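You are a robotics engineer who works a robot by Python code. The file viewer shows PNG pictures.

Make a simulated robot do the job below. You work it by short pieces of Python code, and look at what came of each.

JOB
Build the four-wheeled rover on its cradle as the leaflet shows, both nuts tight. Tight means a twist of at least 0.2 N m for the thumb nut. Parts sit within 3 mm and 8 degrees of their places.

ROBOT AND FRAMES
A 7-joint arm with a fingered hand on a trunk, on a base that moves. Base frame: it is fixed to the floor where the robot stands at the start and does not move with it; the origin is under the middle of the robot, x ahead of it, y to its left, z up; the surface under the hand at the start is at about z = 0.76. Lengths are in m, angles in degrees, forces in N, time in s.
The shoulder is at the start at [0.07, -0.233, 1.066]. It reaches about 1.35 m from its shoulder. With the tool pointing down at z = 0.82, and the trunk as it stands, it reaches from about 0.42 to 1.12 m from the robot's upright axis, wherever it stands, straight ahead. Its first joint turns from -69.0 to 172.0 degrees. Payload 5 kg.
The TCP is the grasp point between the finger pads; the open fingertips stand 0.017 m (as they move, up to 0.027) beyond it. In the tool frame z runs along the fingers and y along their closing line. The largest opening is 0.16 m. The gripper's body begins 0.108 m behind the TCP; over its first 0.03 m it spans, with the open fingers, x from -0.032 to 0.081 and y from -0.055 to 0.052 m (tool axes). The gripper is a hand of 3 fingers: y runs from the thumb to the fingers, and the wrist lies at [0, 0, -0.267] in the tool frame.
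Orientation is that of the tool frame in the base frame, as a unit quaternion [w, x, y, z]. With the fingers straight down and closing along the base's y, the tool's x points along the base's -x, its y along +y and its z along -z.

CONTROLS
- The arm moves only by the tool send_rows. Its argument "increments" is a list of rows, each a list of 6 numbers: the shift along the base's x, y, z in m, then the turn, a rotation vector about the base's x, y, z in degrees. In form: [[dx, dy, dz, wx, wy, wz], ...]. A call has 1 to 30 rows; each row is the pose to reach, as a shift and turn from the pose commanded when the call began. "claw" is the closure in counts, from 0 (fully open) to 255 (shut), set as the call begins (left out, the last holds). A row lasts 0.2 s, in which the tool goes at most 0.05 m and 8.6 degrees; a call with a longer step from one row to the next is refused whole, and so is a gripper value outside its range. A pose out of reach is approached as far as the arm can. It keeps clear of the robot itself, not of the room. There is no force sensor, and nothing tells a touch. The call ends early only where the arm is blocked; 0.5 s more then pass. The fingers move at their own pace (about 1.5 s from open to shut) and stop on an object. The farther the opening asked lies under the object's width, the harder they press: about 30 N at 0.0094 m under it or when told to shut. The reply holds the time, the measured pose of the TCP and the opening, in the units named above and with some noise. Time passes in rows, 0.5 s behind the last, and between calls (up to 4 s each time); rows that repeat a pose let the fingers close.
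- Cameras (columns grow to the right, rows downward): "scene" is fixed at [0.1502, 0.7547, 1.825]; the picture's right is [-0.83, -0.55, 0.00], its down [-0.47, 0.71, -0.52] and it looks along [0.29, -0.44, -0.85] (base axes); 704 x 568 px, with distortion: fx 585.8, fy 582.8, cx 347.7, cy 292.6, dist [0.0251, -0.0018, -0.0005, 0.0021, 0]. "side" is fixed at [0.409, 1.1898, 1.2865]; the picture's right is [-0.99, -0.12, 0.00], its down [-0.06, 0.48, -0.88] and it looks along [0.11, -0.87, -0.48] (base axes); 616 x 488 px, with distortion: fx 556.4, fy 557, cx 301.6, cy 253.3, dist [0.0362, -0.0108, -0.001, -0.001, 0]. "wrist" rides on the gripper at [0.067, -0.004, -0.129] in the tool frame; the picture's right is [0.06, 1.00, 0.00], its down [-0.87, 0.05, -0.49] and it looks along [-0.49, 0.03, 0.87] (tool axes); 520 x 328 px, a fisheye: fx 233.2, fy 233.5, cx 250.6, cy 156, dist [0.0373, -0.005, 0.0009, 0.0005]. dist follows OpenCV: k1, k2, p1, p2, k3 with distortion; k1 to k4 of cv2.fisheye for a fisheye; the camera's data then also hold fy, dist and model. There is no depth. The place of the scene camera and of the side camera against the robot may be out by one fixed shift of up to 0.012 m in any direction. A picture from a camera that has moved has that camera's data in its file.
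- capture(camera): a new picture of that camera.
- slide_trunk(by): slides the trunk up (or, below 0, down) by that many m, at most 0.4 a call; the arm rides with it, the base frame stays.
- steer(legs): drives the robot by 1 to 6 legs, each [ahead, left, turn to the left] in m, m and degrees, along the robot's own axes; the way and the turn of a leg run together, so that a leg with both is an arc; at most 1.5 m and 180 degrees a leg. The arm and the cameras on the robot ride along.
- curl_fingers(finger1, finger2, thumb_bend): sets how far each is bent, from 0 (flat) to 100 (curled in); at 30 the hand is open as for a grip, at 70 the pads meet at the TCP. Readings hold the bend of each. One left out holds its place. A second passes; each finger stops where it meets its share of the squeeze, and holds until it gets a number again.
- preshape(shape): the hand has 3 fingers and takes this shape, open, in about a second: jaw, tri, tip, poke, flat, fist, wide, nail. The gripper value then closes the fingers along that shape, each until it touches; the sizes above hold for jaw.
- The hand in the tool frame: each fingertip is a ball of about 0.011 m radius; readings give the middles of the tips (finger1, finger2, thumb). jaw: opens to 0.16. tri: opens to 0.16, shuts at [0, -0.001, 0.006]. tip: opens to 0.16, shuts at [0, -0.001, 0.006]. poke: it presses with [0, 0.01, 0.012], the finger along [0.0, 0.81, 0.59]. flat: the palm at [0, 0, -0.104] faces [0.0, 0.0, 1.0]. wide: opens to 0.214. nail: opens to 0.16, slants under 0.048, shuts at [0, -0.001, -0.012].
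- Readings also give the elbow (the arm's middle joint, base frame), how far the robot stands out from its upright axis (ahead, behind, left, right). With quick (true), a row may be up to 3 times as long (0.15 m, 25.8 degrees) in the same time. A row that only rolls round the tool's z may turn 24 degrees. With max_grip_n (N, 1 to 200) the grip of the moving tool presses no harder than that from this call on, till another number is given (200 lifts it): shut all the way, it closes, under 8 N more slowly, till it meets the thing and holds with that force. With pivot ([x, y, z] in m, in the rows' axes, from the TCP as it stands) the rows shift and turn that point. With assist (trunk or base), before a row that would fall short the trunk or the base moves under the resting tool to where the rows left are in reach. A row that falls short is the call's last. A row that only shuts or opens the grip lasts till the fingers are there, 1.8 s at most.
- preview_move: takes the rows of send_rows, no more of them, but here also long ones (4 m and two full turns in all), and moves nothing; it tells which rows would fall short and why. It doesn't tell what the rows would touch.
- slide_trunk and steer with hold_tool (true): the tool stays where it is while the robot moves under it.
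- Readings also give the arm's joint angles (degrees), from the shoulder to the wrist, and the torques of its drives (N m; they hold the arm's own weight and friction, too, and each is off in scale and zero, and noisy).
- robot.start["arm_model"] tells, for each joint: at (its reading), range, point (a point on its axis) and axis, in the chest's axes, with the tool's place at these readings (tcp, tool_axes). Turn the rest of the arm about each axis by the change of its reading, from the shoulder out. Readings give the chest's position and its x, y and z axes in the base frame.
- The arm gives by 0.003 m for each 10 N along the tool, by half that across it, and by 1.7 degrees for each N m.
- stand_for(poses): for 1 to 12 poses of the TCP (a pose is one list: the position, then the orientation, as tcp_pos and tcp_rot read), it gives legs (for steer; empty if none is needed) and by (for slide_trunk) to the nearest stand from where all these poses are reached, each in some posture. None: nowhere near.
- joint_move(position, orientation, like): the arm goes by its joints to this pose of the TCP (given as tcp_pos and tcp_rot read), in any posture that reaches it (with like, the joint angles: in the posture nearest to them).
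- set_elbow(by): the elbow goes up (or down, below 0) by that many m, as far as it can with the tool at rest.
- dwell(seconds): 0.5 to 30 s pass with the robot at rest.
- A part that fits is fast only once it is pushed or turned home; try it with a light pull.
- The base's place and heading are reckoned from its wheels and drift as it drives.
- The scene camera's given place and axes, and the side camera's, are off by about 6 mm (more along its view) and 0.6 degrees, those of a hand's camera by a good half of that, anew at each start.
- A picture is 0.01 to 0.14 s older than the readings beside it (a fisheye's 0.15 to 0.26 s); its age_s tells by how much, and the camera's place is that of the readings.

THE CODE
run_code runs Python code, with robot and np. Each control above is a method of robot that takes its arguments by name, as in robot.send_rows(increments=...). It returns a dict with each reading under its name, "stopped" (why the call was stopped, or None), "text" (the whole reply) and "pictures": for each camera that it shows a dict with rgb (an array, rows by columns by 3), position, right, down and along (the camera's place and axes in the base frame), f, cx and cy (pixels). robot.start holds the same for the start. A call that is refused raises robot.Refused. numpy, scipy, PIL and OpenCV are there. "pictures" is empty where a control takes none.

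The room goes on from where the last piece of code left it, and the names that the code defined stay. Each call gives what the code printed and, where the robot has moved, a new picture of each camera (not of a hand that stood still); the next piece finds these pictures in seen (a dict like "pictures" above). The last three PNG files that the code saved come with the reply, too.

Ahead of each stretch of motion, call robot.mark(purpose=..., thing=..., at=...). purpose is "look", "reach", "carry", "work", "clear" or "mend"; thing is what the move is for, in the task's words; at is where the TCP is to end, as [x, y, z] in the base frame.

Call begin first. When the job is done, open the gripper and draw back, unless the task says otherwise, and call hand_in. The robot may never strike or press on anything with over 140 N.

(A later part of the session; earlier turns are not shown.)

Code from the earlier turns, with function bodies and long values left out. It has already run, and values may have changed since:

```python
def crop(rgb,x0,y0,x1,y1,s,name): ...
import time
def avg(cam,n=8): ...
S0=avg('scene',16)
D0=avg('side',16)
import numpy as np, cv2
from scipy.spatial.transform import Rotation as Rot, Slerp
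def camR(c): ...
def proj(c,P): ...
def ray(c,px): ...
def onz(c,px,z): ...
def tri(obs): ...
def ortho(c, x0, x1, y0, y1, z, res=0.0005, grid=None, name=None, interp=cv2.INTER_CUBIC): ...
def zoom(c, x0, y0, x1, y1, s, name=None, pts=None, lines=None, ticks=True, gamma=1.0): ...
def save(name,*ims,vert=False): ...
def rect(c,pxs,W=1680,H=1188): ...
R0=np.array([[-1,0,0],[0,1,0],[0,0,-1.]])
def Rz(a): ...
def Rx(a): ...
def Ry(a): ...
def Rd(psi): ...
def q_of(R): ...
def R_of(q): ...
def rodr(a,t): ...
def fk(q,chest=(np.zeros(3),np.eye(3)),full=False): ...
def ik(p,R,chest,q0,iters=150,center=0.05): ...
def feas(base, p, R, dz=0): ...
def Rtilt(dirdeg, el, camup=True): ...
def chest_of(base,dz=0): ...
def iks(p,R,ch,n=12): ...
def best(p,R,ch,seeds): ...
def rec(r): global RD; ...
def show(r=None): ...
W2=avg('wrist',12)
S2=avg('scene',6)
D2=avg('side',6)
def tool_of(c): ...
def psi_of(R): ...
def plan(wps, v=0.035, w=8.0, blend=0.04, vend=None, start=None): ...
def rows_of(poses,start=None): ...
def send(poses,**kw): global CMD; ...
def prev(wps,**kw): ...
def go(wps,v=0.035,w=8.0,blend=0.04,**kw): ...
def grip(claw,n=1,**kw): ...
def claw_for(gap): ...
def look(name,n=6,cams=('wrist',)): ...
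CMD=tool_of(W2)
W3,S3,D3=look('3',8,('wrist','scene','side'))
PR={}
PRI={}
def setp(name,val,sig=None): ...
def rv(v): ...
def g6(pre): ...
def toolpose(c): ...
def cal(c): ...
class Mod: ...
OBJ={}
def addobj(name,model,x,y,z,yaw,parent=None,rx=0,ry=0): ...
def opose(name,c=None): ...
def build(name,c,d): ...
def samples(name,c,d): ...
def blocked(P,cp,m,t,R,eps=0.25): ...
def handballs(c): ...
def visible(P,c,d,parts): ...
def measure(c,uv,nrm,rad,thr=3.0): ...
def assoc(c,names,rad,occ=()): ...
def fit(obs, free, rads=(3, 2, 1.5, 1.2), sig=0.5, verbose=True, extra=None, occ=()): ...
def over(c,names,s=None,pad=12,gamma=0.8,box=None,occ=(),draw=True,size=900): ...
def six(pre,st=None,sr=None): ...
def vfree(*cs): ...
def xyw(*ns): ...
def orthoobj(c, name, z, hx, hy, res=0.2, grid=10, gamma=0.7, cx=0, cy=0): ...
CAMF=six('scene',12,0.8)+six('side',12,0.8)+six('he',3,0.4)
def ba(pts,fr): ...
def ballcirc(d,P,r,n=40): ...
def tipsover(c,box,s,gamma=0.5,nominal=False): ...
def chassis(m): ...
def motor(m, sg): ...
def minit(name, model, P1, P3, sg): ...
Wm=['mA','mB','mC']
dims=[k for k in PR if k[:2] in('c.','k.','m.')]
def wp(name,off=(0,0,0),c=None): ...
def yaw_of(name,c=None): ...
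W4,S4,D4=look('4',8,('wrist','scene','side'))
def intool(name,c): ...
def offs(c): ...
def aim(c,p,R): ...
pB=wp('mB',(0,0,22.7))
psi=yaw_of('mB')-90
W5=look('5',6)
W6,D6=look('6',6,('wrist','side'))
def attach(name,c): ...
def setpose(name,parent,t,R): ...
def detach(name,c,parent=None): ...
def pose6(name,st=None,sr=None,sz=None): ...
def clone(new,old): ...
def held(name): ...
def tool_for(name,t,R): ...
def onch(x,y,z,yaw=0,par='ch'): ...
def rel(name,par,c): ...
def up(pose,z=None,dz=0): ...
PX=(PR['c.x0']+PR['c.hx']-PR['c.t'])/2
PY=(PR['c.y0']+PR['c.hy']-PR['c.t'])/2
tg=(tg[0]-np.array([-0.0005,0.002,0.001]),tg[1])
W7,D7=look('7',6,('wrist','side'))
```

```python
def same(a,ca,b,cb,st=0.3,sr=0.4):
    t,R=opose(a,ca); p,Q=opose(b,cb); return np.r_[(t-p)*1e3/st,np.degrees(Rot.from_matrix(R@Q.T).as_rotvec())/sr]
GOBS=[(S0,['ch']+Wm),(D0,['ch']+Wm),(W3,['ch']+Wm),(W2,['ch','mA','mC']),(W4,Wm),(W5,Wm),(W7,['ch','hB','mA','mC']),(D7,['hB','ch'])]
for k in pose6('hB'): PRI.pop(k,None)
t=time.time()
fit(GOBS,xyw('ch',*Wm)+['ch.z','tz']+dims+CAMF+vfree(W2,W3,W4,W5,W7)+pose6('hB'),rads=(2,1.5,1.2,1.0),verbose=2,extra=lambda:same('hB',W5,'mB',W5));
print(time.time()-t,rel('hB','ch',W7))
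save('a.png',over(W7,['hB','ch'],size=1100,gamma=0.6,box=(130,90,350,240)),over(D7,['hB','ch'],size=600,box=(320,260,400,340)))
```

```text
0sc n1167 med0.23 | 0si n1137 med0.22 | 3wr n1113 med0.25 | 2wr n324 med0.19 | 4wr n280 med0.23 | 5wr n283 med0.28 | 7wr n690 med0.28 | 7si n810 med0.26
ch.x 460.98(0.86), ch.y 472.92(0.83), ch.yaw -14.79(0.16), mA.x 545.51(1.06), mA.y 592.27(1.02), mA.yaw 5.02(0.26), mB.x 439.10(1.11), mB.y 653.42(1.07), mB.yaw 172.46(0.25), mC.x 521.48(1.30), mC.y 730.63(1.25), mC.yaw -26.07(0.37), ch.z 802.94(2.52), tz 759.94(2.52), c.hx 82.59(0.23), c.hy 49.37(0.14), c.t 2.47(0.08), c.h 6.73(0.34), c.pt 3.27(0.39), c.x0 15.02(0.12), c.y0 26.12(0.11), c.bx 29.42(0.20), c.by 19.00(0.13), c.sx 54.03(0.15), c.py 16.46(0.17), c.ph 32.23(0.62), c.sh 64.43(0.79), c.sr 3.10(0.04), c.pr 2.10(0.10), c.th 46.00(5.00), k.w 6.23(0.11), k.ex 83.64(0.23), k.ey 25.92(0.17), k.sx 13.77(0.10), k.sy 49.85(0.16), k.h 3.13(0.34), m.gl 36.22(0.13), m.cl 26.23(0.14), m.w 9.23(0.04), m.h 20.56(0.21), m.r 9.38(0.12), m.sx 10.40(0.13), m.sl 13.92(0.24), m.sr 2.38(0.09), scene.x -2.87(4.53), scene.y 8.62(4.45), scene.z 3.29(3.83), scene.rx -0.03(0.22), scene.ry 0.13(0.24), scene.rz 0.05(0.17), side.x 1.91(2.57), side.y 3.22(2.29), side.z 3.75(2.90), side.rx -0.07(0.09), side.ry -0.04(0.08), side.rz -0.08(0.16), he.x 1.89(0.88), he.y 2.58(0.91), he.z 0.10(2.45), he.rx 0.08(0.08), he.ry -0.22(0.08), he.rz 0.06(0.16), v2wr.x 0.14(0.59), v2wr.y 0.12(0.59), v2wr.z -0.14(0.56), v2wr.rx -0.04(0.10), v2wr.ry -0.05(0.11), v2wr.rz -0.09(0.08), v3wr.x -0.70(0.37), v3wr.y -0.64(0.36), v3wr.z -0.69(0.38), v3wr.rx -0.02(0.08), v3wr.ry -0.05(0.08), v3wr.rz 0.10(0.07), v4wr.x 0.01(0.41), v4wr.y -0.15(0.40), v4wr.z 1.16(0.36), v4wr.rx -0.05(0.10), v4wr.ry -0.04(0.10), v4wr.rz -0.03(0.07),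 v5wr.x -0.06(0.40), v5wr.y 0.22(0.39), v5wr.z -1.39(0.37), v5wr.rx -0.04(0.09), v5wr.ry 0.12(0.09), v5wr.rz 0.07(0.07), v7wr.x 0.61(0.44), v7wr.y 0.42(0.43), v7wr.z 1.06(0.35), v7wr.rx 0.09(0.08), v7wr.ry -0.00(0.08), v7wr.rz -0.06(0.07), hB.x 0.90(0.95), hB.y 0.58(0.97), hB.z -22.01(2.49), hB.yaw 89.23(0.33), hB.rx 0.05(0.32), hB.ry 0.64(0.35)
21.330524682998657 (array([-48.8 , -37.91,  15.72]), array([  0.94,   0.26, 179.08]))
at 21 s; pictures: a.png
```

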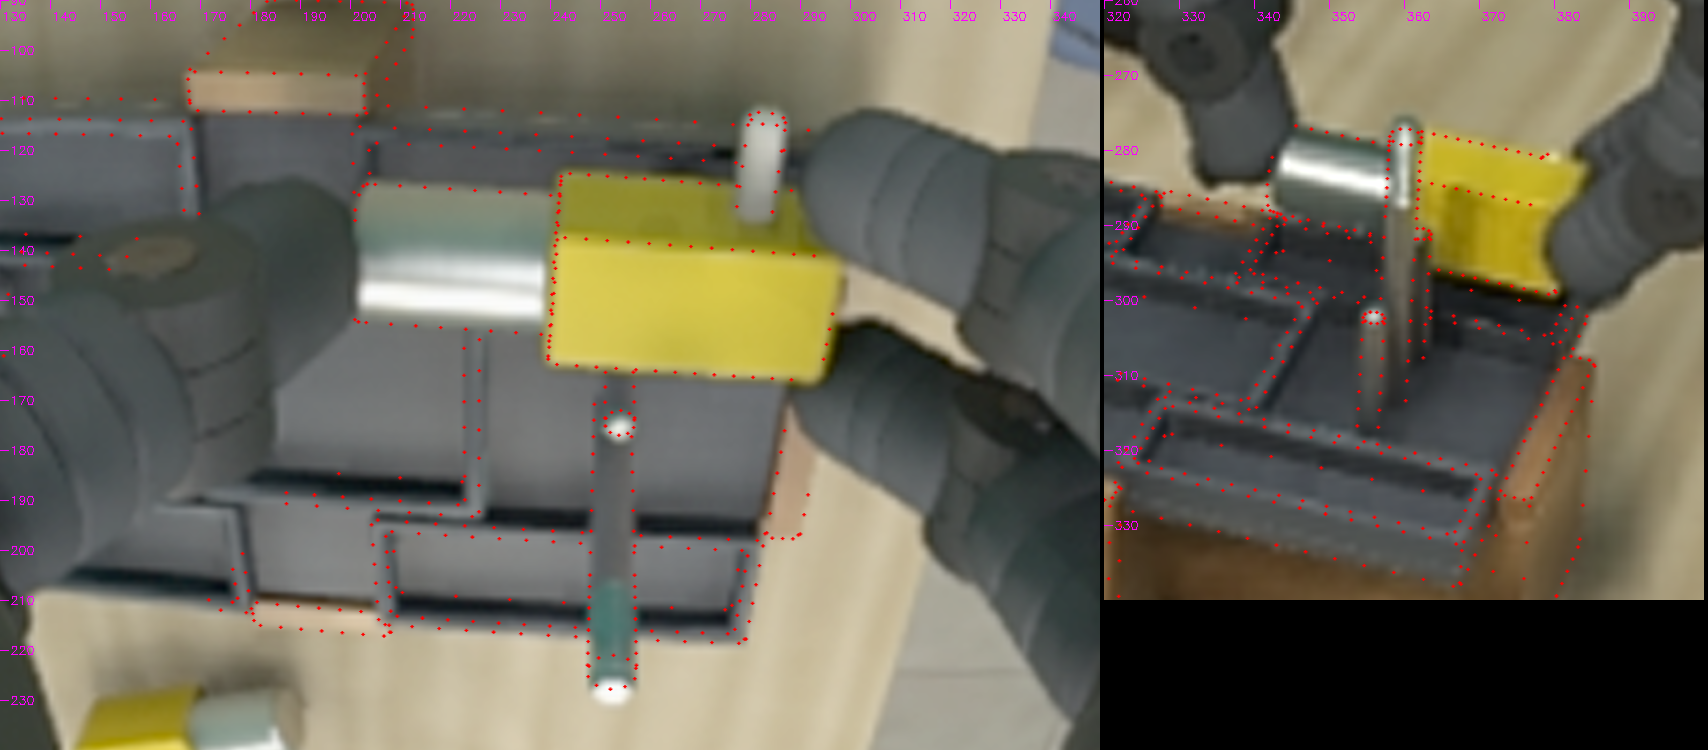

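```python
def nudge(name,c,t,R,tilt=False):
    # command that takes the held thing, as seen in picture c, to (t,R)
    to,Ro=opose(name,c); cp,cR=c['rd']['cmd']; p,_=toolpose(c); dR=R@Ro.T
    if not tilt: dR=Rz(np.degrees(Rot.from_matrix(dR).as_rotvec()[2]))
    return cp+(t+dR@(p-to)-p),dR@cR
def locate(tag,heldn,env,n=6,side=True,hp=(0.7,0.8,0.4),rads=(3,2,1.2,1.0),scene=False):
    cams=('wrist',)+(('side',) if side else ())+(('scene',) if scene else ())
    V=look(tag,n,cams); V=V if isinstance(V,list) else [V]; W=V[0]; h=[heldn] if heldn else []
    fit([(W,env)],vfree(W),rads=(4,2.5,1.5),verbose=False,occ=h)
    fit([(W,env+h)]+[(c,h) for c in V[1:] if h],vfree(W)+(pose6(heldn,*hp) if h else []),rads=rads,verbose=2,occ=env)
    return V if len(V)>1 else W
PX=(PR['c.x0']+PR['c.hx']-PR['c.t'])/2; PY=(PR['c.y0']+PR['c.hy']-PR['c.t'])/2
go([nudge('hB',W7,*onch(-PX,-PY,8,179.8))],v=0.01)
W8,D8=locate('8','hB',['ch','mA','mC']); print(rel('hB','ch',W8))
```

```text
8 tool [0.4068 0.4492 0.8337] psi 75.61 z [ 0.0027 -0.0072 -1.    ] meas-cmd mm [-1.11  1.47  1.74] deg [-0.17 -0.01 -0.26] gap 0.0552
8wr n693 med0.30 | 8si n64 med0.28
v8wr.x -1.68(0.06), v8wr.y -0.34(0.10), v8wr.z -0.36(0.17), v8wr.rx 0.02(0.05), v8wr.ry 0.04(0.06), v8wr.rz 0.02(0.04), hB.x 0.61(0.20), hB.y 0.58(0.13), hB.z -21.77(0.22), hB.yaw 89.15(0.33), hB.rx -0.09(0.43), hB.ry 1.40(0.52)
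(array([-48.42, -37.01,   8.58]), array([  1.75,   0.33, 179.58]))
at 21 s; pictures: scene, wrist, side
```

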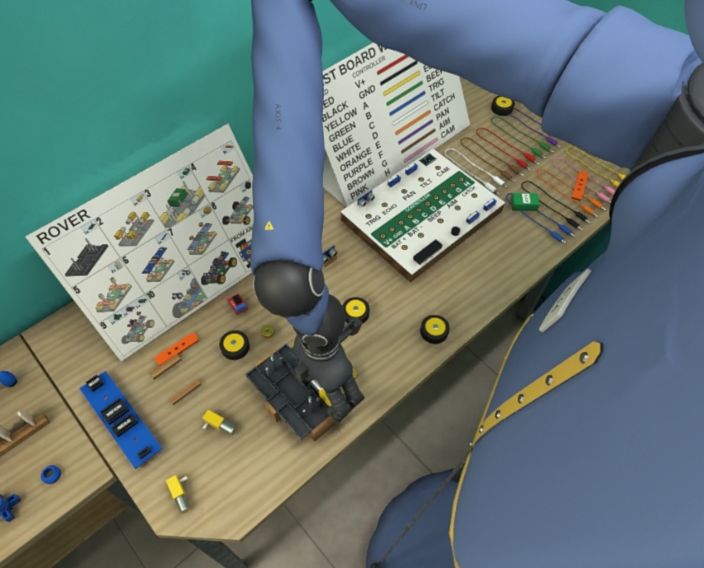

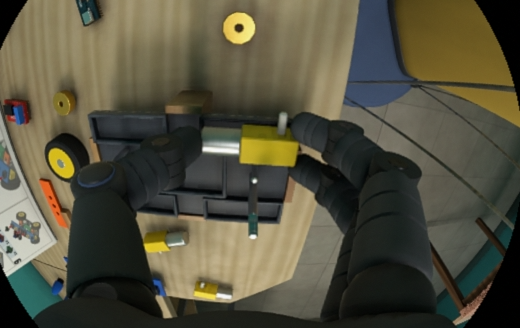

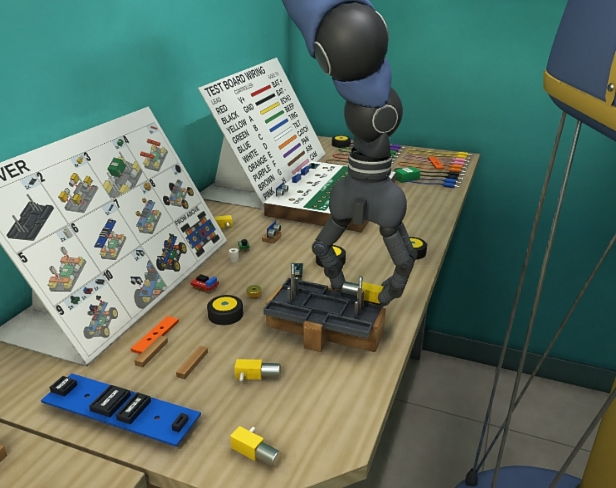

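```python
def vfree(*cs): return sum([six('v'+c['name'],1.2,0.12) for c in cs],[])
for k in list(PRI):
    if k[0]=='v' and k.split('.')[1] in 'xyz': PRI[k]=(0.,1.2)
go([nudge('hB',W8,*onch(-PX,-PY,-0.8,179.8))],v=0.006)
W9,D9=locate('9','hB',['ch','mA','mC']); print(rel('hB','ch',W9)); show()
save('a.png',over(W9,['hB','ch'],size=900,gamma=0.6,box=(170,100,320,200),draw=False),over(D9,['hB','ch'],size=600,box=(320,260,400,340)))
```

```text
9 tool [0.4075 0.4476 0.8266] psi 76.11 z [-0.0005 -0.0056 -1.    ] meas-cmd mm [-1.35 -0.49  4.08] deg [-0.08  0.18  0.01] gap 0.0553
9wr n682 med0.30 | 9si n48 med0.35
v9wr.x -1.67(0.06), v9wr.y 1.57(0.09), v9wr.z 0.63(0.17), v9wr.rx 0.05(0.05), v9wr.ry -0.06(0.06), v9wr.rz -0.07(0.04), hB.x 0.93(0.23), hB.y 0.65(0.13), hB.z -22.19(0.23), hB.yaw 89.31(0.34), hB.rx -0.39(0.44), hB.ry 1.66(0.56)
(array([-47.9 , -36.27,   2.11]), array([   1.91,    0.5 , -179.86]))
t 22.0 stop None p [0.4057 0.4483 0.8266] psi 76.03 z [ 0.0009 -0.0044 -1.    ] gap 0.0553 q [91.2, 15.9, -128.7, 130.0, -58.6, -22.6, 39.1] 
  tau [41.91, 1.75, 9.48, 3.57, -0.21, -0.71, -0.2] tips [[0.015, 0.037, 0.0062], [-0.0153, 0.04, 0.0056], [0.0002, -0.0402, 0.004]] base [-0.0282, 0.4374, 7.7] chest [-0.0221, 0.4303, 1.4156]
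at 22 s; pictures: scene, wrist, side, a.png
```

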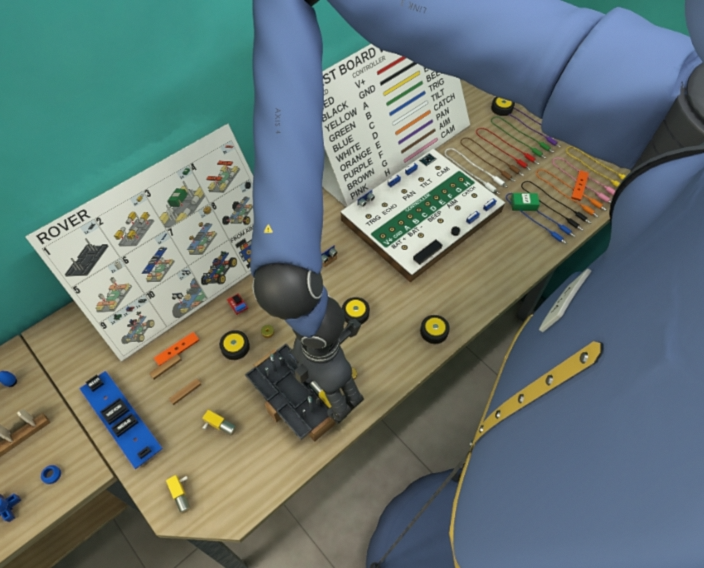

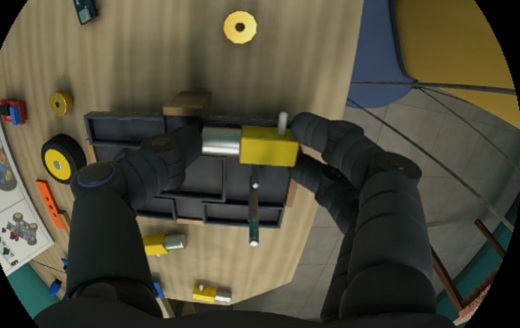

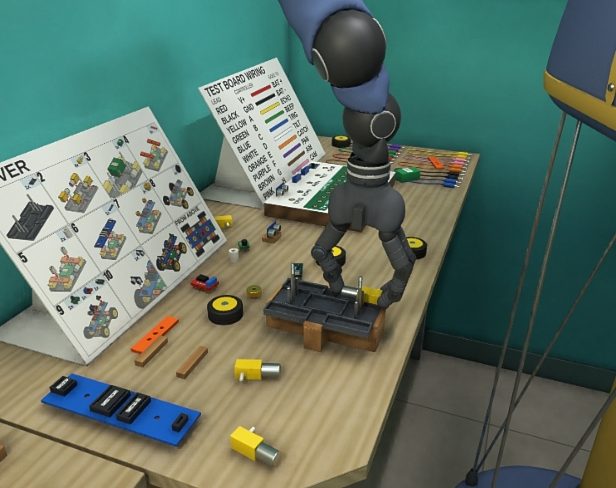

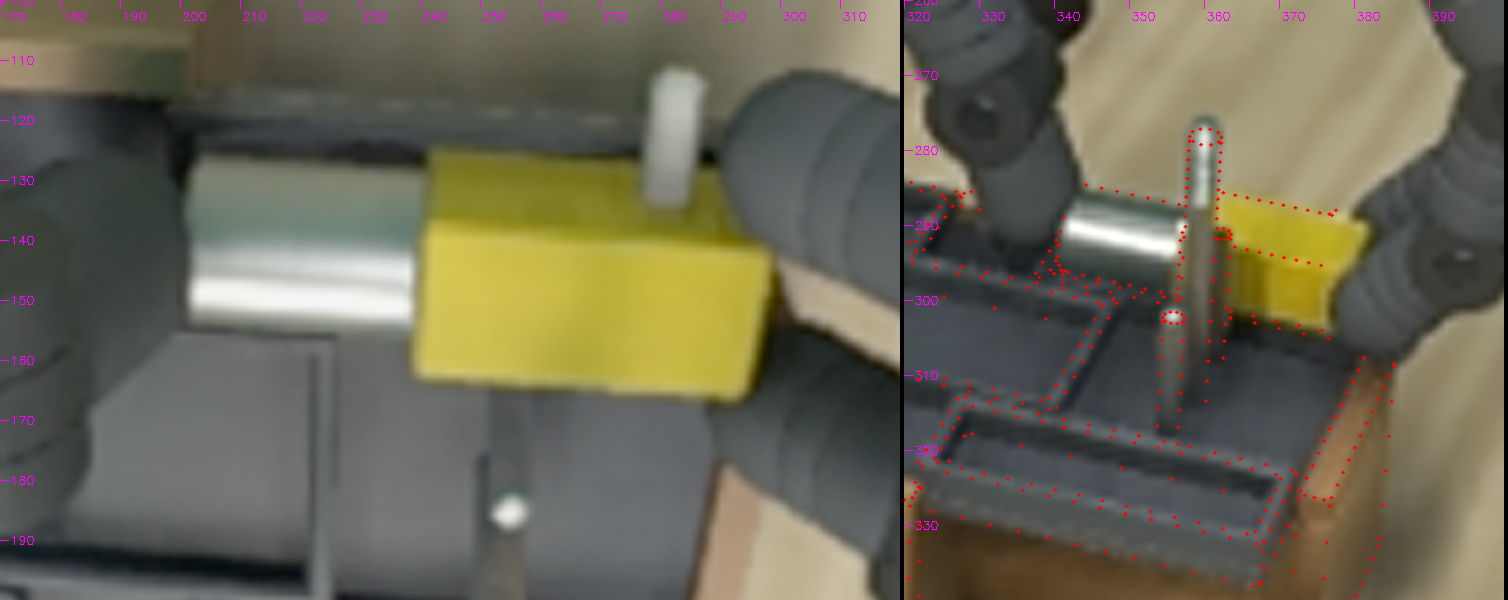

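```python
robot.mark(purpose='clear',thing='first motor',at=[float(CMD[0][0]),float(CMD[0][1]),0.90])
detach('hB',W9,'ch'); clone('pB','hB'); PR['pB.z']=0; PR['pB.rx']=PR['pB.ry']=0
grip(claw_for(0.068))
go([up(CMD,0.90)])
W10,D10=look('10',6,('wrist','side'))
fit([(W10,['ch'])],vfree(W10),rads=(4,2),verbose=False,occ=['pB'])
fit([(W10,['ch','pB','mA','mC']),(D10,['pB'])],vfree(W10)+pose6('pB',2,2),rads=(3,2,1.2,1),verbose=2,occ=['ch'])
save('a.png',over(W10,['pB'],size=800,gamma=0.6,occ=['ch'],pad=25),over(D10,['pB'],size=600,occ=['ch']))
save('b.png',zoom(S2,270,60,370,240,5),zoom(D2,185,50,300,240,5))
```

```text
10 tool [0.4075 0.449  0.9017] psi 76.19 z [ 0.0006 -0.0033 -1.    ] meas-cmd mm [-1.3   0.92  1.69] deg [0.05 0.11 0.09] gap 0.0683
10wr n855 med0.29 | 10si n86 med0.30
v10wr.x -1.64(0.15), v10wr.y 0.04(0.13), v10wr.z -1.07(0.26), v10wr.rx 0.04(0.06), v10wr.ry -0.12(0.08), v10wr.rz -0.04(0.04), pB.x -46.73(0.21), pB.y -36.33(0.29), pB.z 1.10(0.28), pB.yaw -180.58(0.40), pB.rx -0.41(0.81), pB.ry -0.62(0.67)
at 25 s; pictures: scene, wrist, side, a.png, b.png
```

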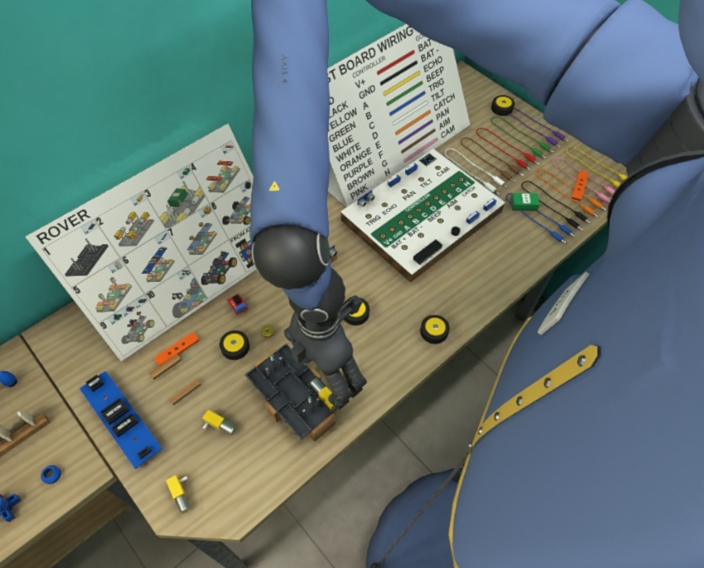

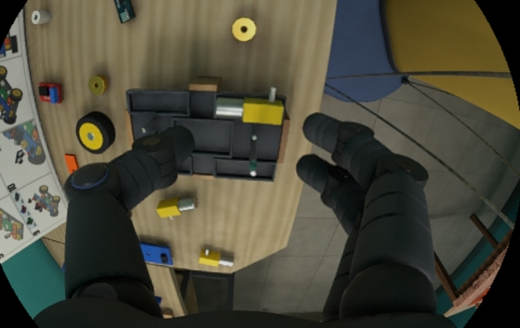

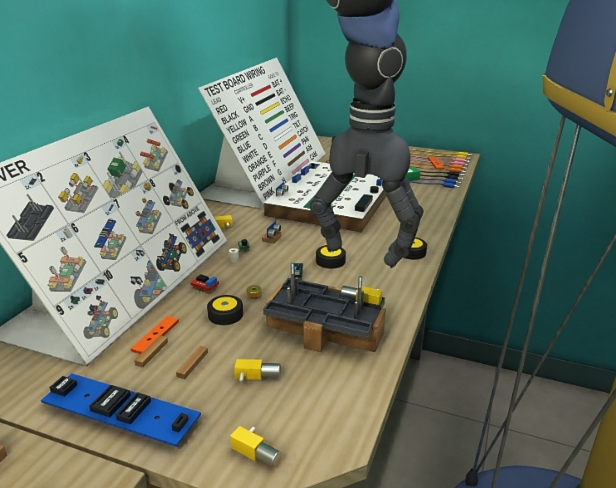

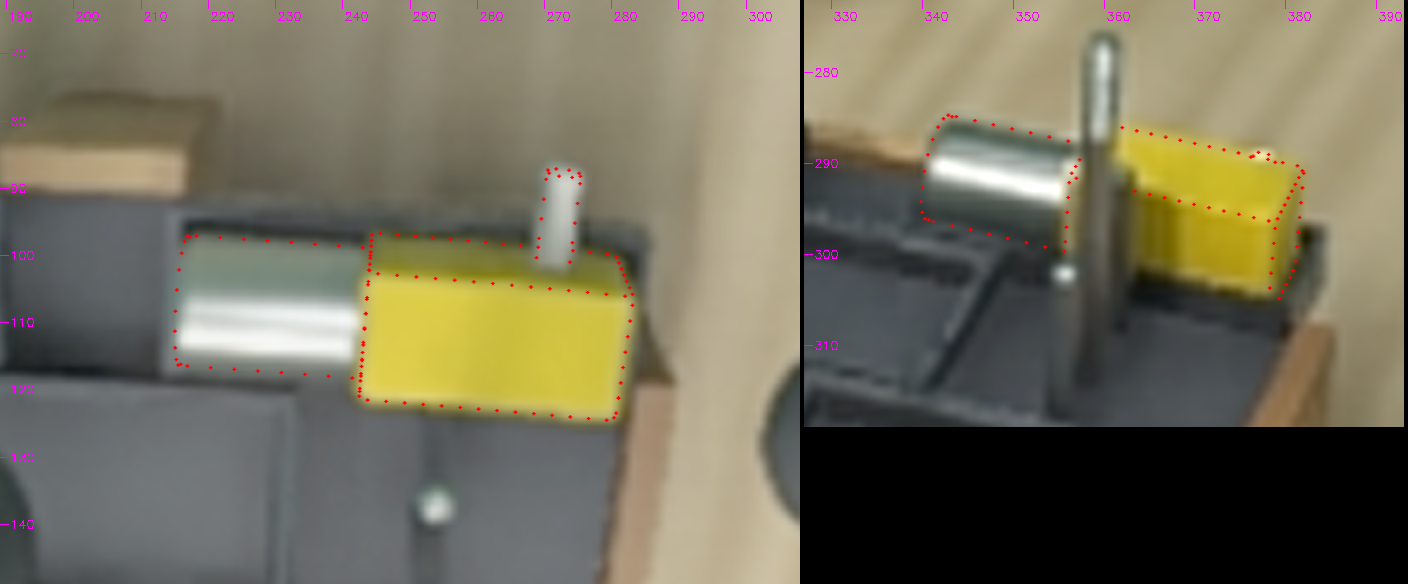

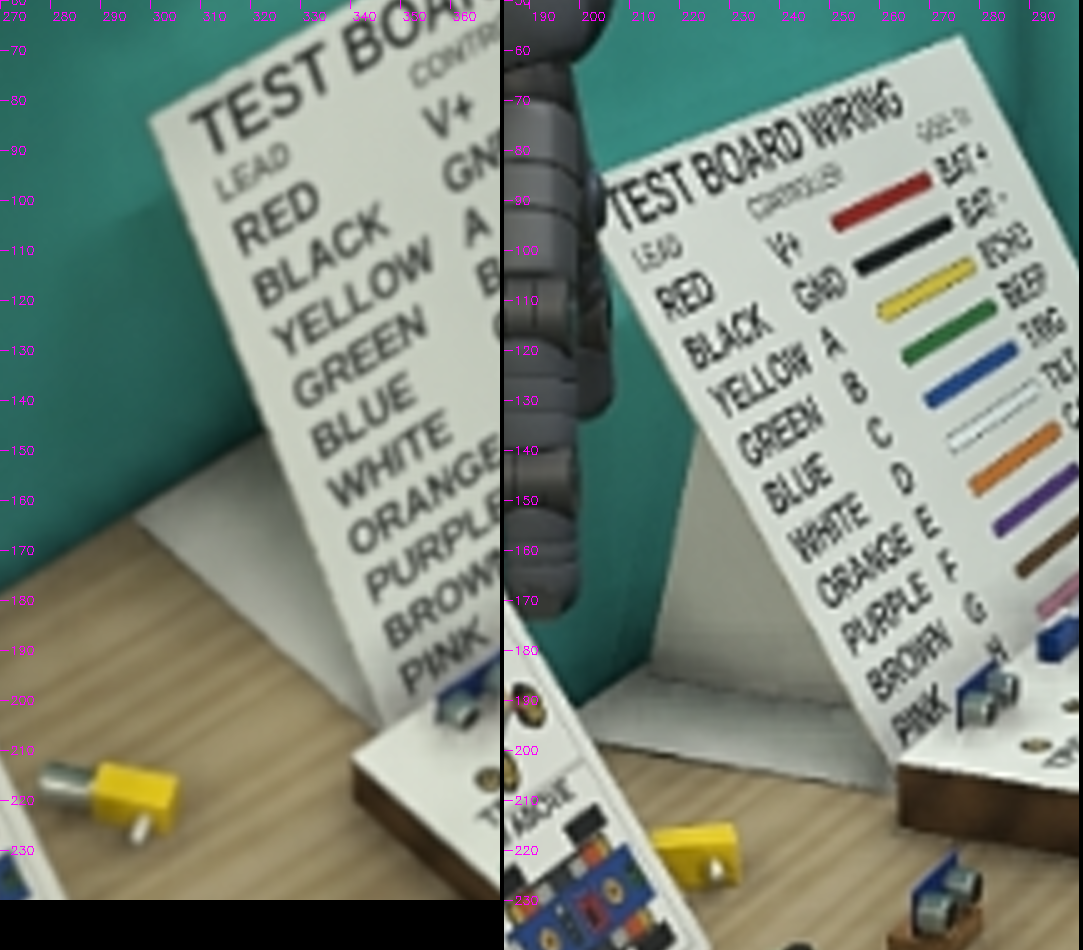

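```python
cS,cD=cal(S0),cal(D0); cW2=cal(W2)
LBR=tri([(cS,(286.8,248.2)),(cD,(226.4,239.6)),(cW2,(127.5,67.7))])[0]; LTR=tri([(cS,(228.2,123)),(cD,(148.2,106)),(cW2,(31,218))])[0]; LBL=tri([(cS,(121.2,360.6)),(cD,(86,365)),(cW2,(322.7,155.5))])[0]
print('rover leaflet',LBR,LTR,LBL)
TTL=tri([(cS,(299.6,83.6)),(cD,(197,87.5))]); TTR=tri([(cS,(443,4.5)),(cD,(276.5,57))]); print(TTL,TTR)
print('test base back',onz(cS,(296.5,163.5),0.762),'front',onz(cD,(263,208),0.762),onz(cS,(470.5,125),0.762))
print('board corner',tri([(cS,(340.3,211.7)),(cD,(263.8,202.8))]))
print('table back edge',onz(cS,np.array([(270,177.5),(296,163),(20,335),(477,70),(625,167)]),0.76))
print('D',onz(cS,np.array([(305.6,215),(290,212.5),(304.5,221.5),(288.7,218.5)]),0.7805))
P1,P3=onz(cS,np.array([(305.6,215),(290,212.5)]),0.7805)*1e3
minit('mD','motorR',P1,P3,1)
fit([(S0,['mD']),(D0,['mD']),(W2,['mD'])],xyw('mD'),rads=(2,1.5,1));
save('a.png',over(S0,['mD'],size=500),over(D0,['mD'],size=500),over(W2,['mD'],size=500))
```

```text
rover leaflet [0.6857 0.1966 0.7652] [0.8315 0.1569 1.0238] [0.7942 0.602  0.7633]
(array([ 0.7848, -0.0164,  1.0229]), [array([-0.26, -0.22]), array([0.28, 0.16])]) (array([ 0.6724, -0.4187,  1.0229]), [array([-0.52, -0.5 ]), array([0.52, 0.3 ])])
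test base back [ 0.8218 -0.025   0.762 ] front [0.6415 0.0228 0.762 ] [ 0.5278 -0.383   0.762 ]
board corner (array([0.6315, 0.0627, 0.7929]), [array([0.05, 0.05]), array([-0.06, -0.03])])
table back edge [[ 0.8491  0.0468  0.76  ]
 [ 0.825  -0.0271  0.76  ]
 [ 1.0077  0.6721  0.76  ]
 [ 0.6149 -0.5886  0.76  ]
 [ 0.1466 -0.4608  0.76  ]]
D [[0.6979 0.1064 0.7805]
 [0.7319 0.1203 0.7805]
 [0.6889 0.1231 0.7805]
 [0.7239 0.136  0.7805]]
0sc n110 med0.28 | 0si n122 med0.41 | 2wr n112 med0.29
mD.x 723.62(0.23), mD.y 126.08(0.34), mD.yaw -160.51(0.96)
at 25 s; pictures: a.png
```

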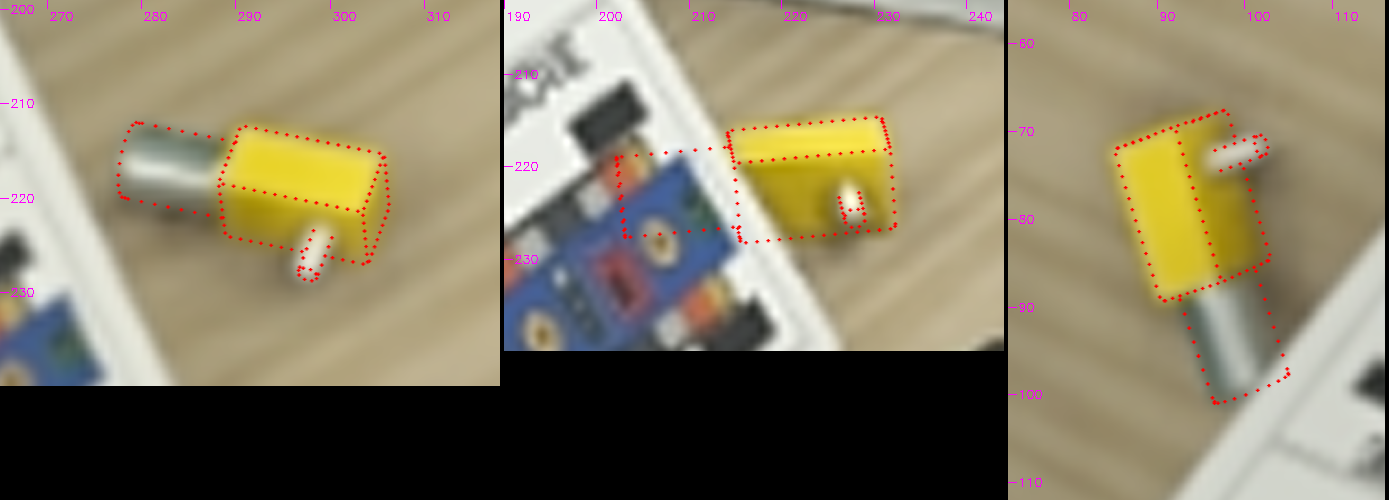

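```python
lib4=r'''
def handspheres(gap,held=None):
    S=[]; yt=gap/2+0.011
    def seg(a,b,r0,r1,n=4):
        for s in np.linspace(0,1,n): S.append(np.r_[np.array(a)+(np.array(b)-np.array(a))*s,r0+(r1-r0)*s])
    k=np.interp(gap,[0,0.09,0.16],[0.018,0.018,0.0])
    for x in(0.015,-0.015):
        a=(x,yt,0.0065); b=(x,yt+k,-0.013); c=(x,0.45*yt+0.049-(0.018-k)*0.6,-0.052); d=(x,0.032,-0.112)
        seg(a,b,0.0105,0.012,3); seg(b,c,0.012,0.014); seg(c,d,0.014,0.014,5)
    a=(0,-yt,0.005); b=(0,-yt-0.6*k,-0.016); c=(0,-0.5*yt-0.036,-0.05); d=(0,-0.035,-0.112)
    seg(a,b,0.0115,0.013,3); seg(b,c,0.013,0.015); seg(c,d,0.015,0.016,5)
    for y in(-0.022,0,0.022):
        for z in(-0.128,-0.15): S.append([0,y,z,0.036])
    S.append([-0.035,0,-0.125,0.016]); S.append([0.072,-0.004,-0.14,0.02]); S.append([0.05,-0.004,-0.15,0.015])
    for z,r in((-0.19,0.033),(-0.215,0.033),(-0.267,0.04)): S.append([0,0,z,r])
    return np.array(S)
OBST={}
def orect(name,o,a,b): OBST[name]=('r',np.array(o),np.array(a)-o,np.array(b)-o)
def obox(name,c,half,yaw): OBST[name]=('b',np.array(c),np.array(half),Rz(yaw))
def odist(o,P):
    if o[0]=='r':
        _,p,u,v=o; s=np.clip((P-p)@u/(u@u),0,1); t=np.clip((P-p)@v/(v@v),0,1); return np.linalg.norm(P-p-s[:,None]*u-t[:,None]*v,axis=1)-0.002
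    _,c,h,R=o; q=np.abs((P-c)@R)-h; return np.linalg.norm(np.maximum(q,0),axis=1)+np.minimum(q.max(1),0)
def curchest(): return np.array(RD['chest position']),np.array(RD['chest axes']).T
def clearance(poses,gap,arm=True,q0=None,ch=None,skip=(),lim=0.03):
    H=handspheres(gap); best={}; q=np.array(RD['joint angles'] if q0 is None else q0); ch=ch or curchest(); worst=(99,None); emax=0
    for i,(p,R) in enumerate(poses):
        S=np.c_[H[:,:3]@R.T+p,H[:,3]]
        if arm:
            q,e,m=ik(p,R,ch,q,iters=15,center=0.02); pts=fk(q,ch,True)[2]; emax=max(emax,e)
            if m<worst[0]: worst=(round(m,1),i,np.round(q))
            A=[np.r_[pts[4],0.052],np.r_[pts[3],0.07]]+[np.r_[pts[4]+(pts[3]-pts[4])*s,0.05] for s in np.linspace(0,1,8)]+[np.r_[pts[1]+(pts[3]-pts[1])*s,0.07] for s in np.linspace(0,1,8)]
            S=np.r_[S,A]
        for n,o in OBST.items():
            if n in skip: continue
            d=odist(o,S[:,:3])-S[:,3]; j=d.argmin()
            if d[j]<best.get(n,(9,))[0]: best[n]=(d[j],i,int(j))
    print({n:(round(v[0]*1e3,1),v[1],v[2]) for n,v in best.items() if v[0]<lim},'rows',len(poses),'ik err %.4f'%emax,'margin',worst,'q end',np.round(q))
    return q
'''
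open('lib4.py','w').write(lib4); exec(lib4)
orect('leaf',LBR,LBL,LTR); nb=Rz(-15)@np.array([1,0,0.]); al=Rz(-15)@np.array([0,1,0.])
orect('leafbase',LBR*[1,1,0]+[0,0,0.762],LBL*[1,1,0]+[0,0,0.762],LBR*[1,1,0]+[0,0,0.762]+nb*0.187)
orect('leafback',LTR+al*0.05,LTR+al*0.37,LTR+al*0.05-[0,0,0.26])
TBL=np.array([0.640,0.0228,0.763]); orect('test',TBL,TBL-al*0.42,TTL[0]); orect('testbase',TBL,TBL-al*0.42,TBL+nb*0.187)
obox('board',np.array([0.6315,0.0627,0.776])-nb*0.11-al*0.145,[0.11,0.145,0.02],-15)
obox('wall',np.array([0.8491,0.0468,1.0])+nb*0.105,[0.1,2,1],-15); obox('wallR',np.array([0.6149,-0.5886,1.0])-al*0.105,[2,0.1,1],-15)
pD=wp('mD'); psi=yaw_of('mD')+360-90; print(pD,psi)
hov=(np.array([pD[0],pD[1],0.815]),Rd(psi))
path=[([0.60,0.17,0.91],Rd(100)),([pD[0]-0.012,pD[1]-0.012,0.865],Rd(psi)),hov]
clearance(plan(path,blend=[0.08,0.03]),0.078)
clearance(plan([up(hov,0.783)],start=hov),0.078)
```

```text
[0.7236 0.1261 0.7599] 109.4914184479371
{'leaf': (np.float64(14.7), 16, 36)} rows 17 ik err 0.0000 margin (np.float64(8.7), 0, array([  97.,   19., -124.,  135.,  -62.,  -16.,   41.])) q end [  84.   54. -112.   99.  -64.   -7.  -58.]
{'leaf': (np.float64(8.7), 2, 36), 'leafbase': (np.float64(20.5), 2, 24)} rows 3 ik err 0.0000 margin (np.float64(11.4), 0, array([  98.,   48., -136.,  100.,  -50.,   -1.,  -52.])) q end [  91.   50. -127.   98.  -54.   -4.  -55.]
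at 25 s; pictures: none, as the robot has not moved
```

```python
robot.mark(purpose='reach',thing='second motor',at=[float(pD[0]),float(pD[1]),0.783])
path[-1]=(hov[0]+[0,-0.003,0],hov[1])
go(path,blend=[0.08,0.03],claw=claw_for(0.078)); show()
W11,S11,D11=look('11',6,('wrist','scene','side'))
fit([(W11,['mD'])],xyw('mD'),rads=(5,3,1.5,1))
fit([(W11,['mD'])],xyw('mD')+['v11wr.z'],rads=(1.5,1),verbose=2)
print(intool('mD',W11))
save('a.png',over(W11,['mD'],size=700,pad=30),zoom(S11,220,100,360,260,5))
```

```text
t 28.7 stop None p [0.7207 0.1223 0.8165] psi 109.38 z [-0.0028 -0.0005 -1.    ] gap 0.0773 q [90.8, 52.9, -121.4, 100.5, -59.7, -5.2, -55.3] 
  tau [44.89, 1.37, 15.03, 0.33, -0.15, -0.26, -0.23] tips [[0.0147, 0.0485, 0.0069], [-0.015, 0.0492, 0.0072], [0.0003, -0.0514, 0.0048]] base [-0.0282, 0.4374, 7.7] chest [-0.0225, 0.4265, 1.4123]
11 tool [0.7215 0.1224 0.8152] psi 109.27 z [-0.002  -0.0015 -1.    ] meas-cmd mm [-2.12 -0.72  0.16] deg [-0.09  0.12 -0.22] gap 0.0773
11wr n110 med0.27
mD.x 723.69(0.09), mD.y 124.20(0.12), mD.yaw -160.03(0.37)
11wr n110 med0.26
mD.x 723.53(0.18), mD.y 124.42(0.29), mD.yaw -160.03(0.37), v11wr.z 0.63(0.72)
(array([  1.3145,  -2.7315, -55.8421]), array([-0.0422,  0.1401, 90.6925]))
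at 29 s; pictures: scene, wrist, side, a.png
```

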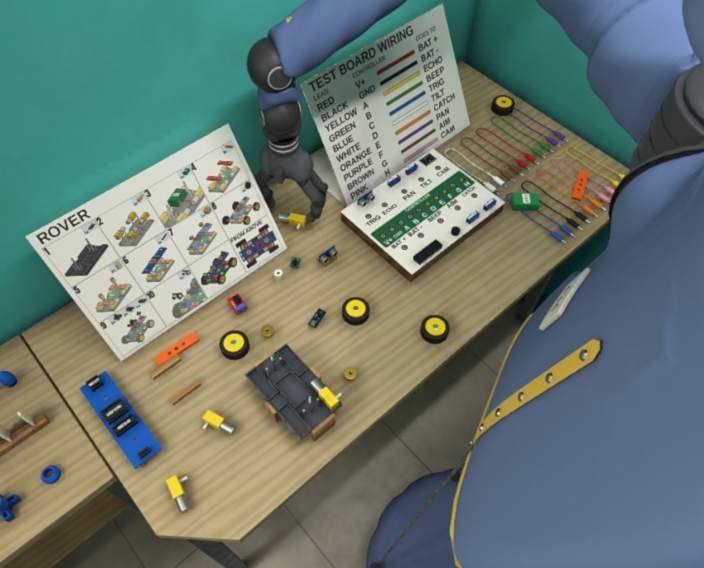

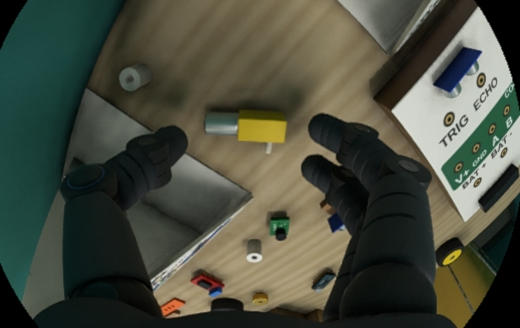

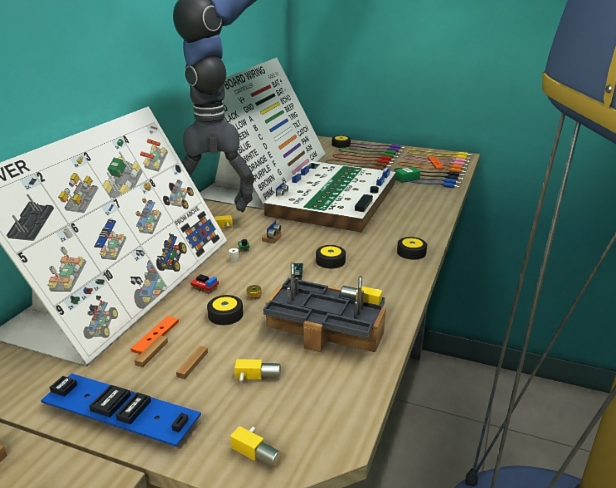

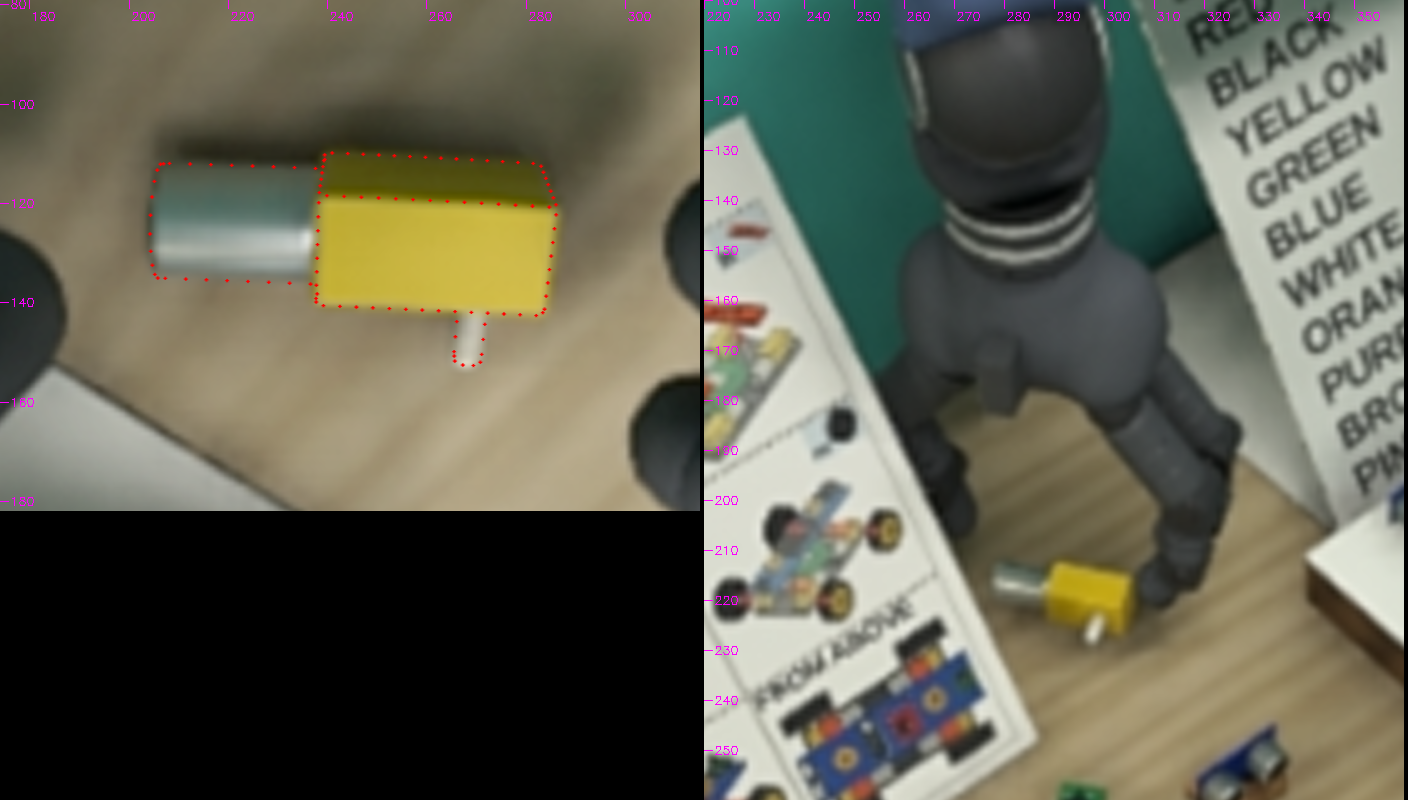

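```python
go([aim(W11,wp('mD',(-0.5,0,23.3)),Rd(yaw_of('mD')-90))],v=0.02)
grip(255,max_grip_n=10); show()
W12=look('12',5)
clone('hD','mD'); attach('hD',W12); fit([(W12,['hD'])],pose6('hD',2,0.7,1),rads=(4,2,1.2))
assert 0.05<RD['finger_gap']<0.06
tg=tool_for('hD',*onch(-PX,PY,15,180)); tg=(tg[0]-offs(W8)[0],tg[1])
p0=CMD[0]
path=[up(CMD,0.82),(p0*[1,1,0]+[-0.02,-0.008,0.875],CMD[1]),([0.60,0.17,0.915],Rd(100)),up(tg,0.915),tg]
po=plan(path,blend=[0.02,0.03,0.08,0.03],v=[0.025,0.035,0.035,0.035,0.025]); clearance(po,0.056)
robot.mark(purpose='carry',thing='second motor',at=[float(x) for x in tg[0]])
send(po)
W13,D13=locate('13','hD',['ch','pB','mA','mC'],hp=(1,1,0.8)); print(rel('hD','ch',W13))
save('a.png',over(W13,['hD','ch'],size=900,gamma=0.6,box=(130,60,350,220),occ=['pB']),over(D13,['hD'],size=600,occ=['ch']))
```

```text
t 30.9 stop None p [0.7246 0.1251 0.7843] psi 110.36 z [ 0.0006  0.0044 -1.    ] gap 0.0574 q [88.0, 51.8, -121.4, 98.1, -57.1, -5.8, -57.5] 
  tau [44.8, 2.1, 15.11, 0.26, -0.16, -0.19, -0.21] tips [[0.0151, 0.0378, 0.0061], [-0.0153, 0.0388, 0.0062], [-0.0007, -0.042, 0.0057]] base [-0.0282, 0.4374, 7.7] chest [-0.0223, 0.4265, 1.4122]
12 tool [0.7255 0.1254 0.7831] psi 110.31 z [ 0.0008  0.007  -1.    ] meas-cmd mm [-0.57  0.06  0.66] deg [0.31 0.07 0.13] gap 0.0574
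12wr n95 med0.27
hD.x 0.10(0.30), hD.y -0.50(0.17), hD.z -23.24(0.47), hD.yaw 89.14(0.33), hD.rx 0.54(0.50), hD.ry 1.19(0.47)
{'leaf': (np.float64(9.9), 0, 36)} rows 22 ik err 0.0000 margin (np.float64(10.9), 9, array([  90.,   51., -111.,  127.,  -73.,  -12.,  -12.])) q end [  87.   14. -118.  125.  -67.  -20.   39.]
13 tool [0.4244 0.5219 0.8411] psi 76.14 z [ 0.01    0.021  -0.9997] meas-cmd mm [-1.89  3.06  1.27] deg [0.18 0.23 0.08] gap 0.055
13wr n862 med0.33 | 13si n89 med0.29
v13wr.x -0.53(0.05), v13wr.y -0.06(0.04), v13wr.z 2.15(0.13), v13wr.rx -0.04(0.04), v13wr.ry -0.11(0.06), v13wr.rz -0.04(0.03), hD.x 0.57(0.20), hD.y 1.18(0.14), hD.z -23.49(0.21), hD.yaw 88.20(0.35), hD.rx 0.17(0.46), hD.ry 2.14(0.53)
(array([-49.43,  38.9 ,  16.79]), array([  0.84,   0.24, 179.09]))
at 36 s; pictures: scene, wrist, side, a.png
```

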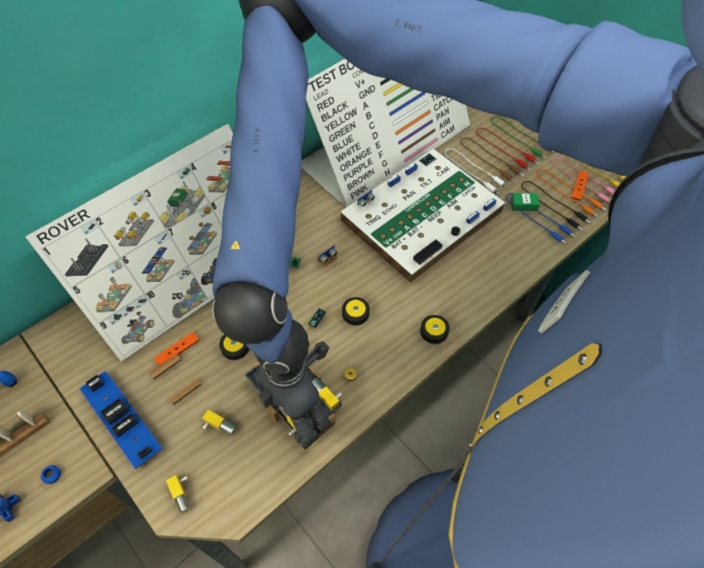

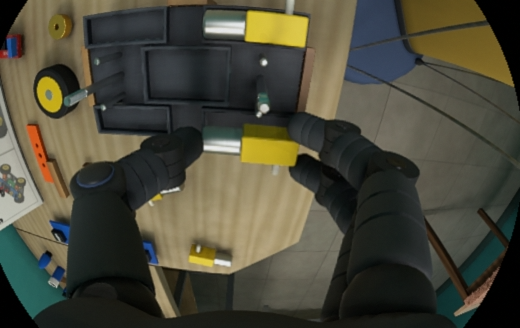

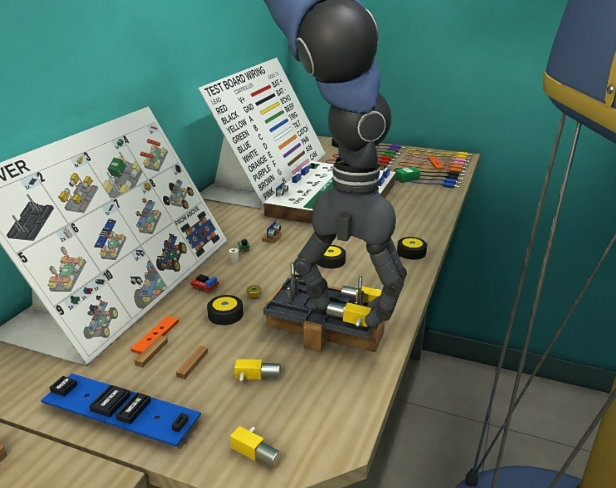

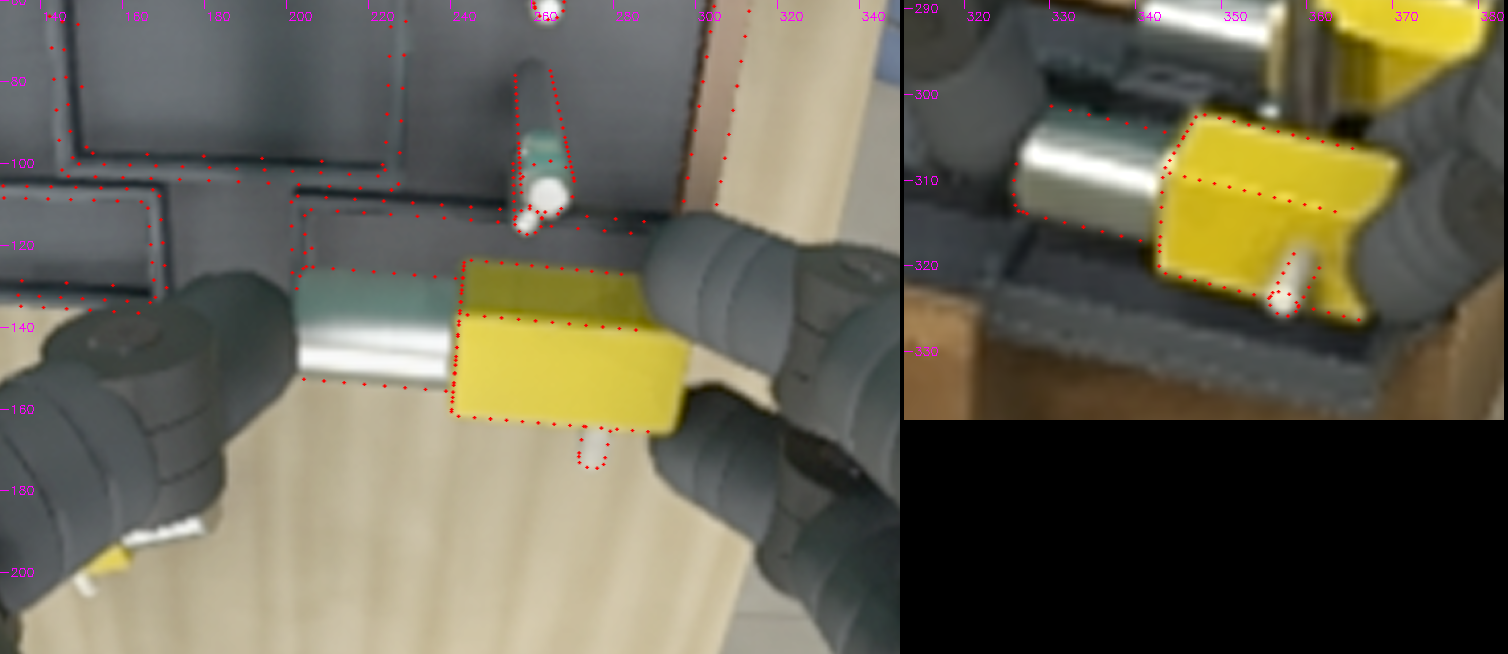

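```python
def seat(name,W,x,y,yaw,env,tag,z1=9.5,z2=0.0,tol=(1.2,1.0),par='ch'):
    go([nudge(name,W,*onch(x,y,z1,yaw,par))],v=0.01)
    V=locate(tag+'a',name,env); t,e=rel(name,par,V[0]); print(t,e)
    if abs(t[0]-x)>tol[0]+1 or abs(t[1]-y)>tol[1]+0.7: print('not centred'); return V
    tg=nudge(name,V[0],*onch(x,y,z2,yaw,par)); mid=tg[0].copy(); mid[2]=CMD[0][2]-0.0015
    go([(mid,tg[1]),tg],v=0.005,blend=0.001)
    V=locate(tag+'b',name,env); print(rel(name,par,V[0])); show(); return V
V=seat('hD',W13,-PX,PY,179.9,['ch','pB','mA','mC'],'14')
save('a.png',over(V[0],['hD'],size=700,gamma=0.6,pad=20,draw=False),over(V[1],['hD'],size=600,occ=['ch']))
```

```text
14a tool [0.4254 0.5166 0.8349] psi 76.56 z [ 0.009   0.0243 -0.9997] meas-cmd mm [-2.1   0.53  2.37] deg [ 0.36  0.28 -0.32] gap 0.055
14awr n856 med0.33 | 14asi n87 med0.50
v14awr.x -0.93(0.04), v14awr.y 0.80(0.04), v14awr.z -1.29(0.12), v14awr.rx -0.11(0.04), v14awr.ry -0.14(0.05), v14awr.rz 0.06(0.03), hD.x 0.08(0.21), hD.y 1.43(0.12), hD.z -22.64(0.20), hD.yaw 88.34(0.33), hD.rx 0.33(0.41), hD.ry 2.19(0.50)
[-48.    34.27   8.  ] [  0.79   0.04 179.75]
not centred
at 37 s; pictures: scene, wrist, side, a.png
```

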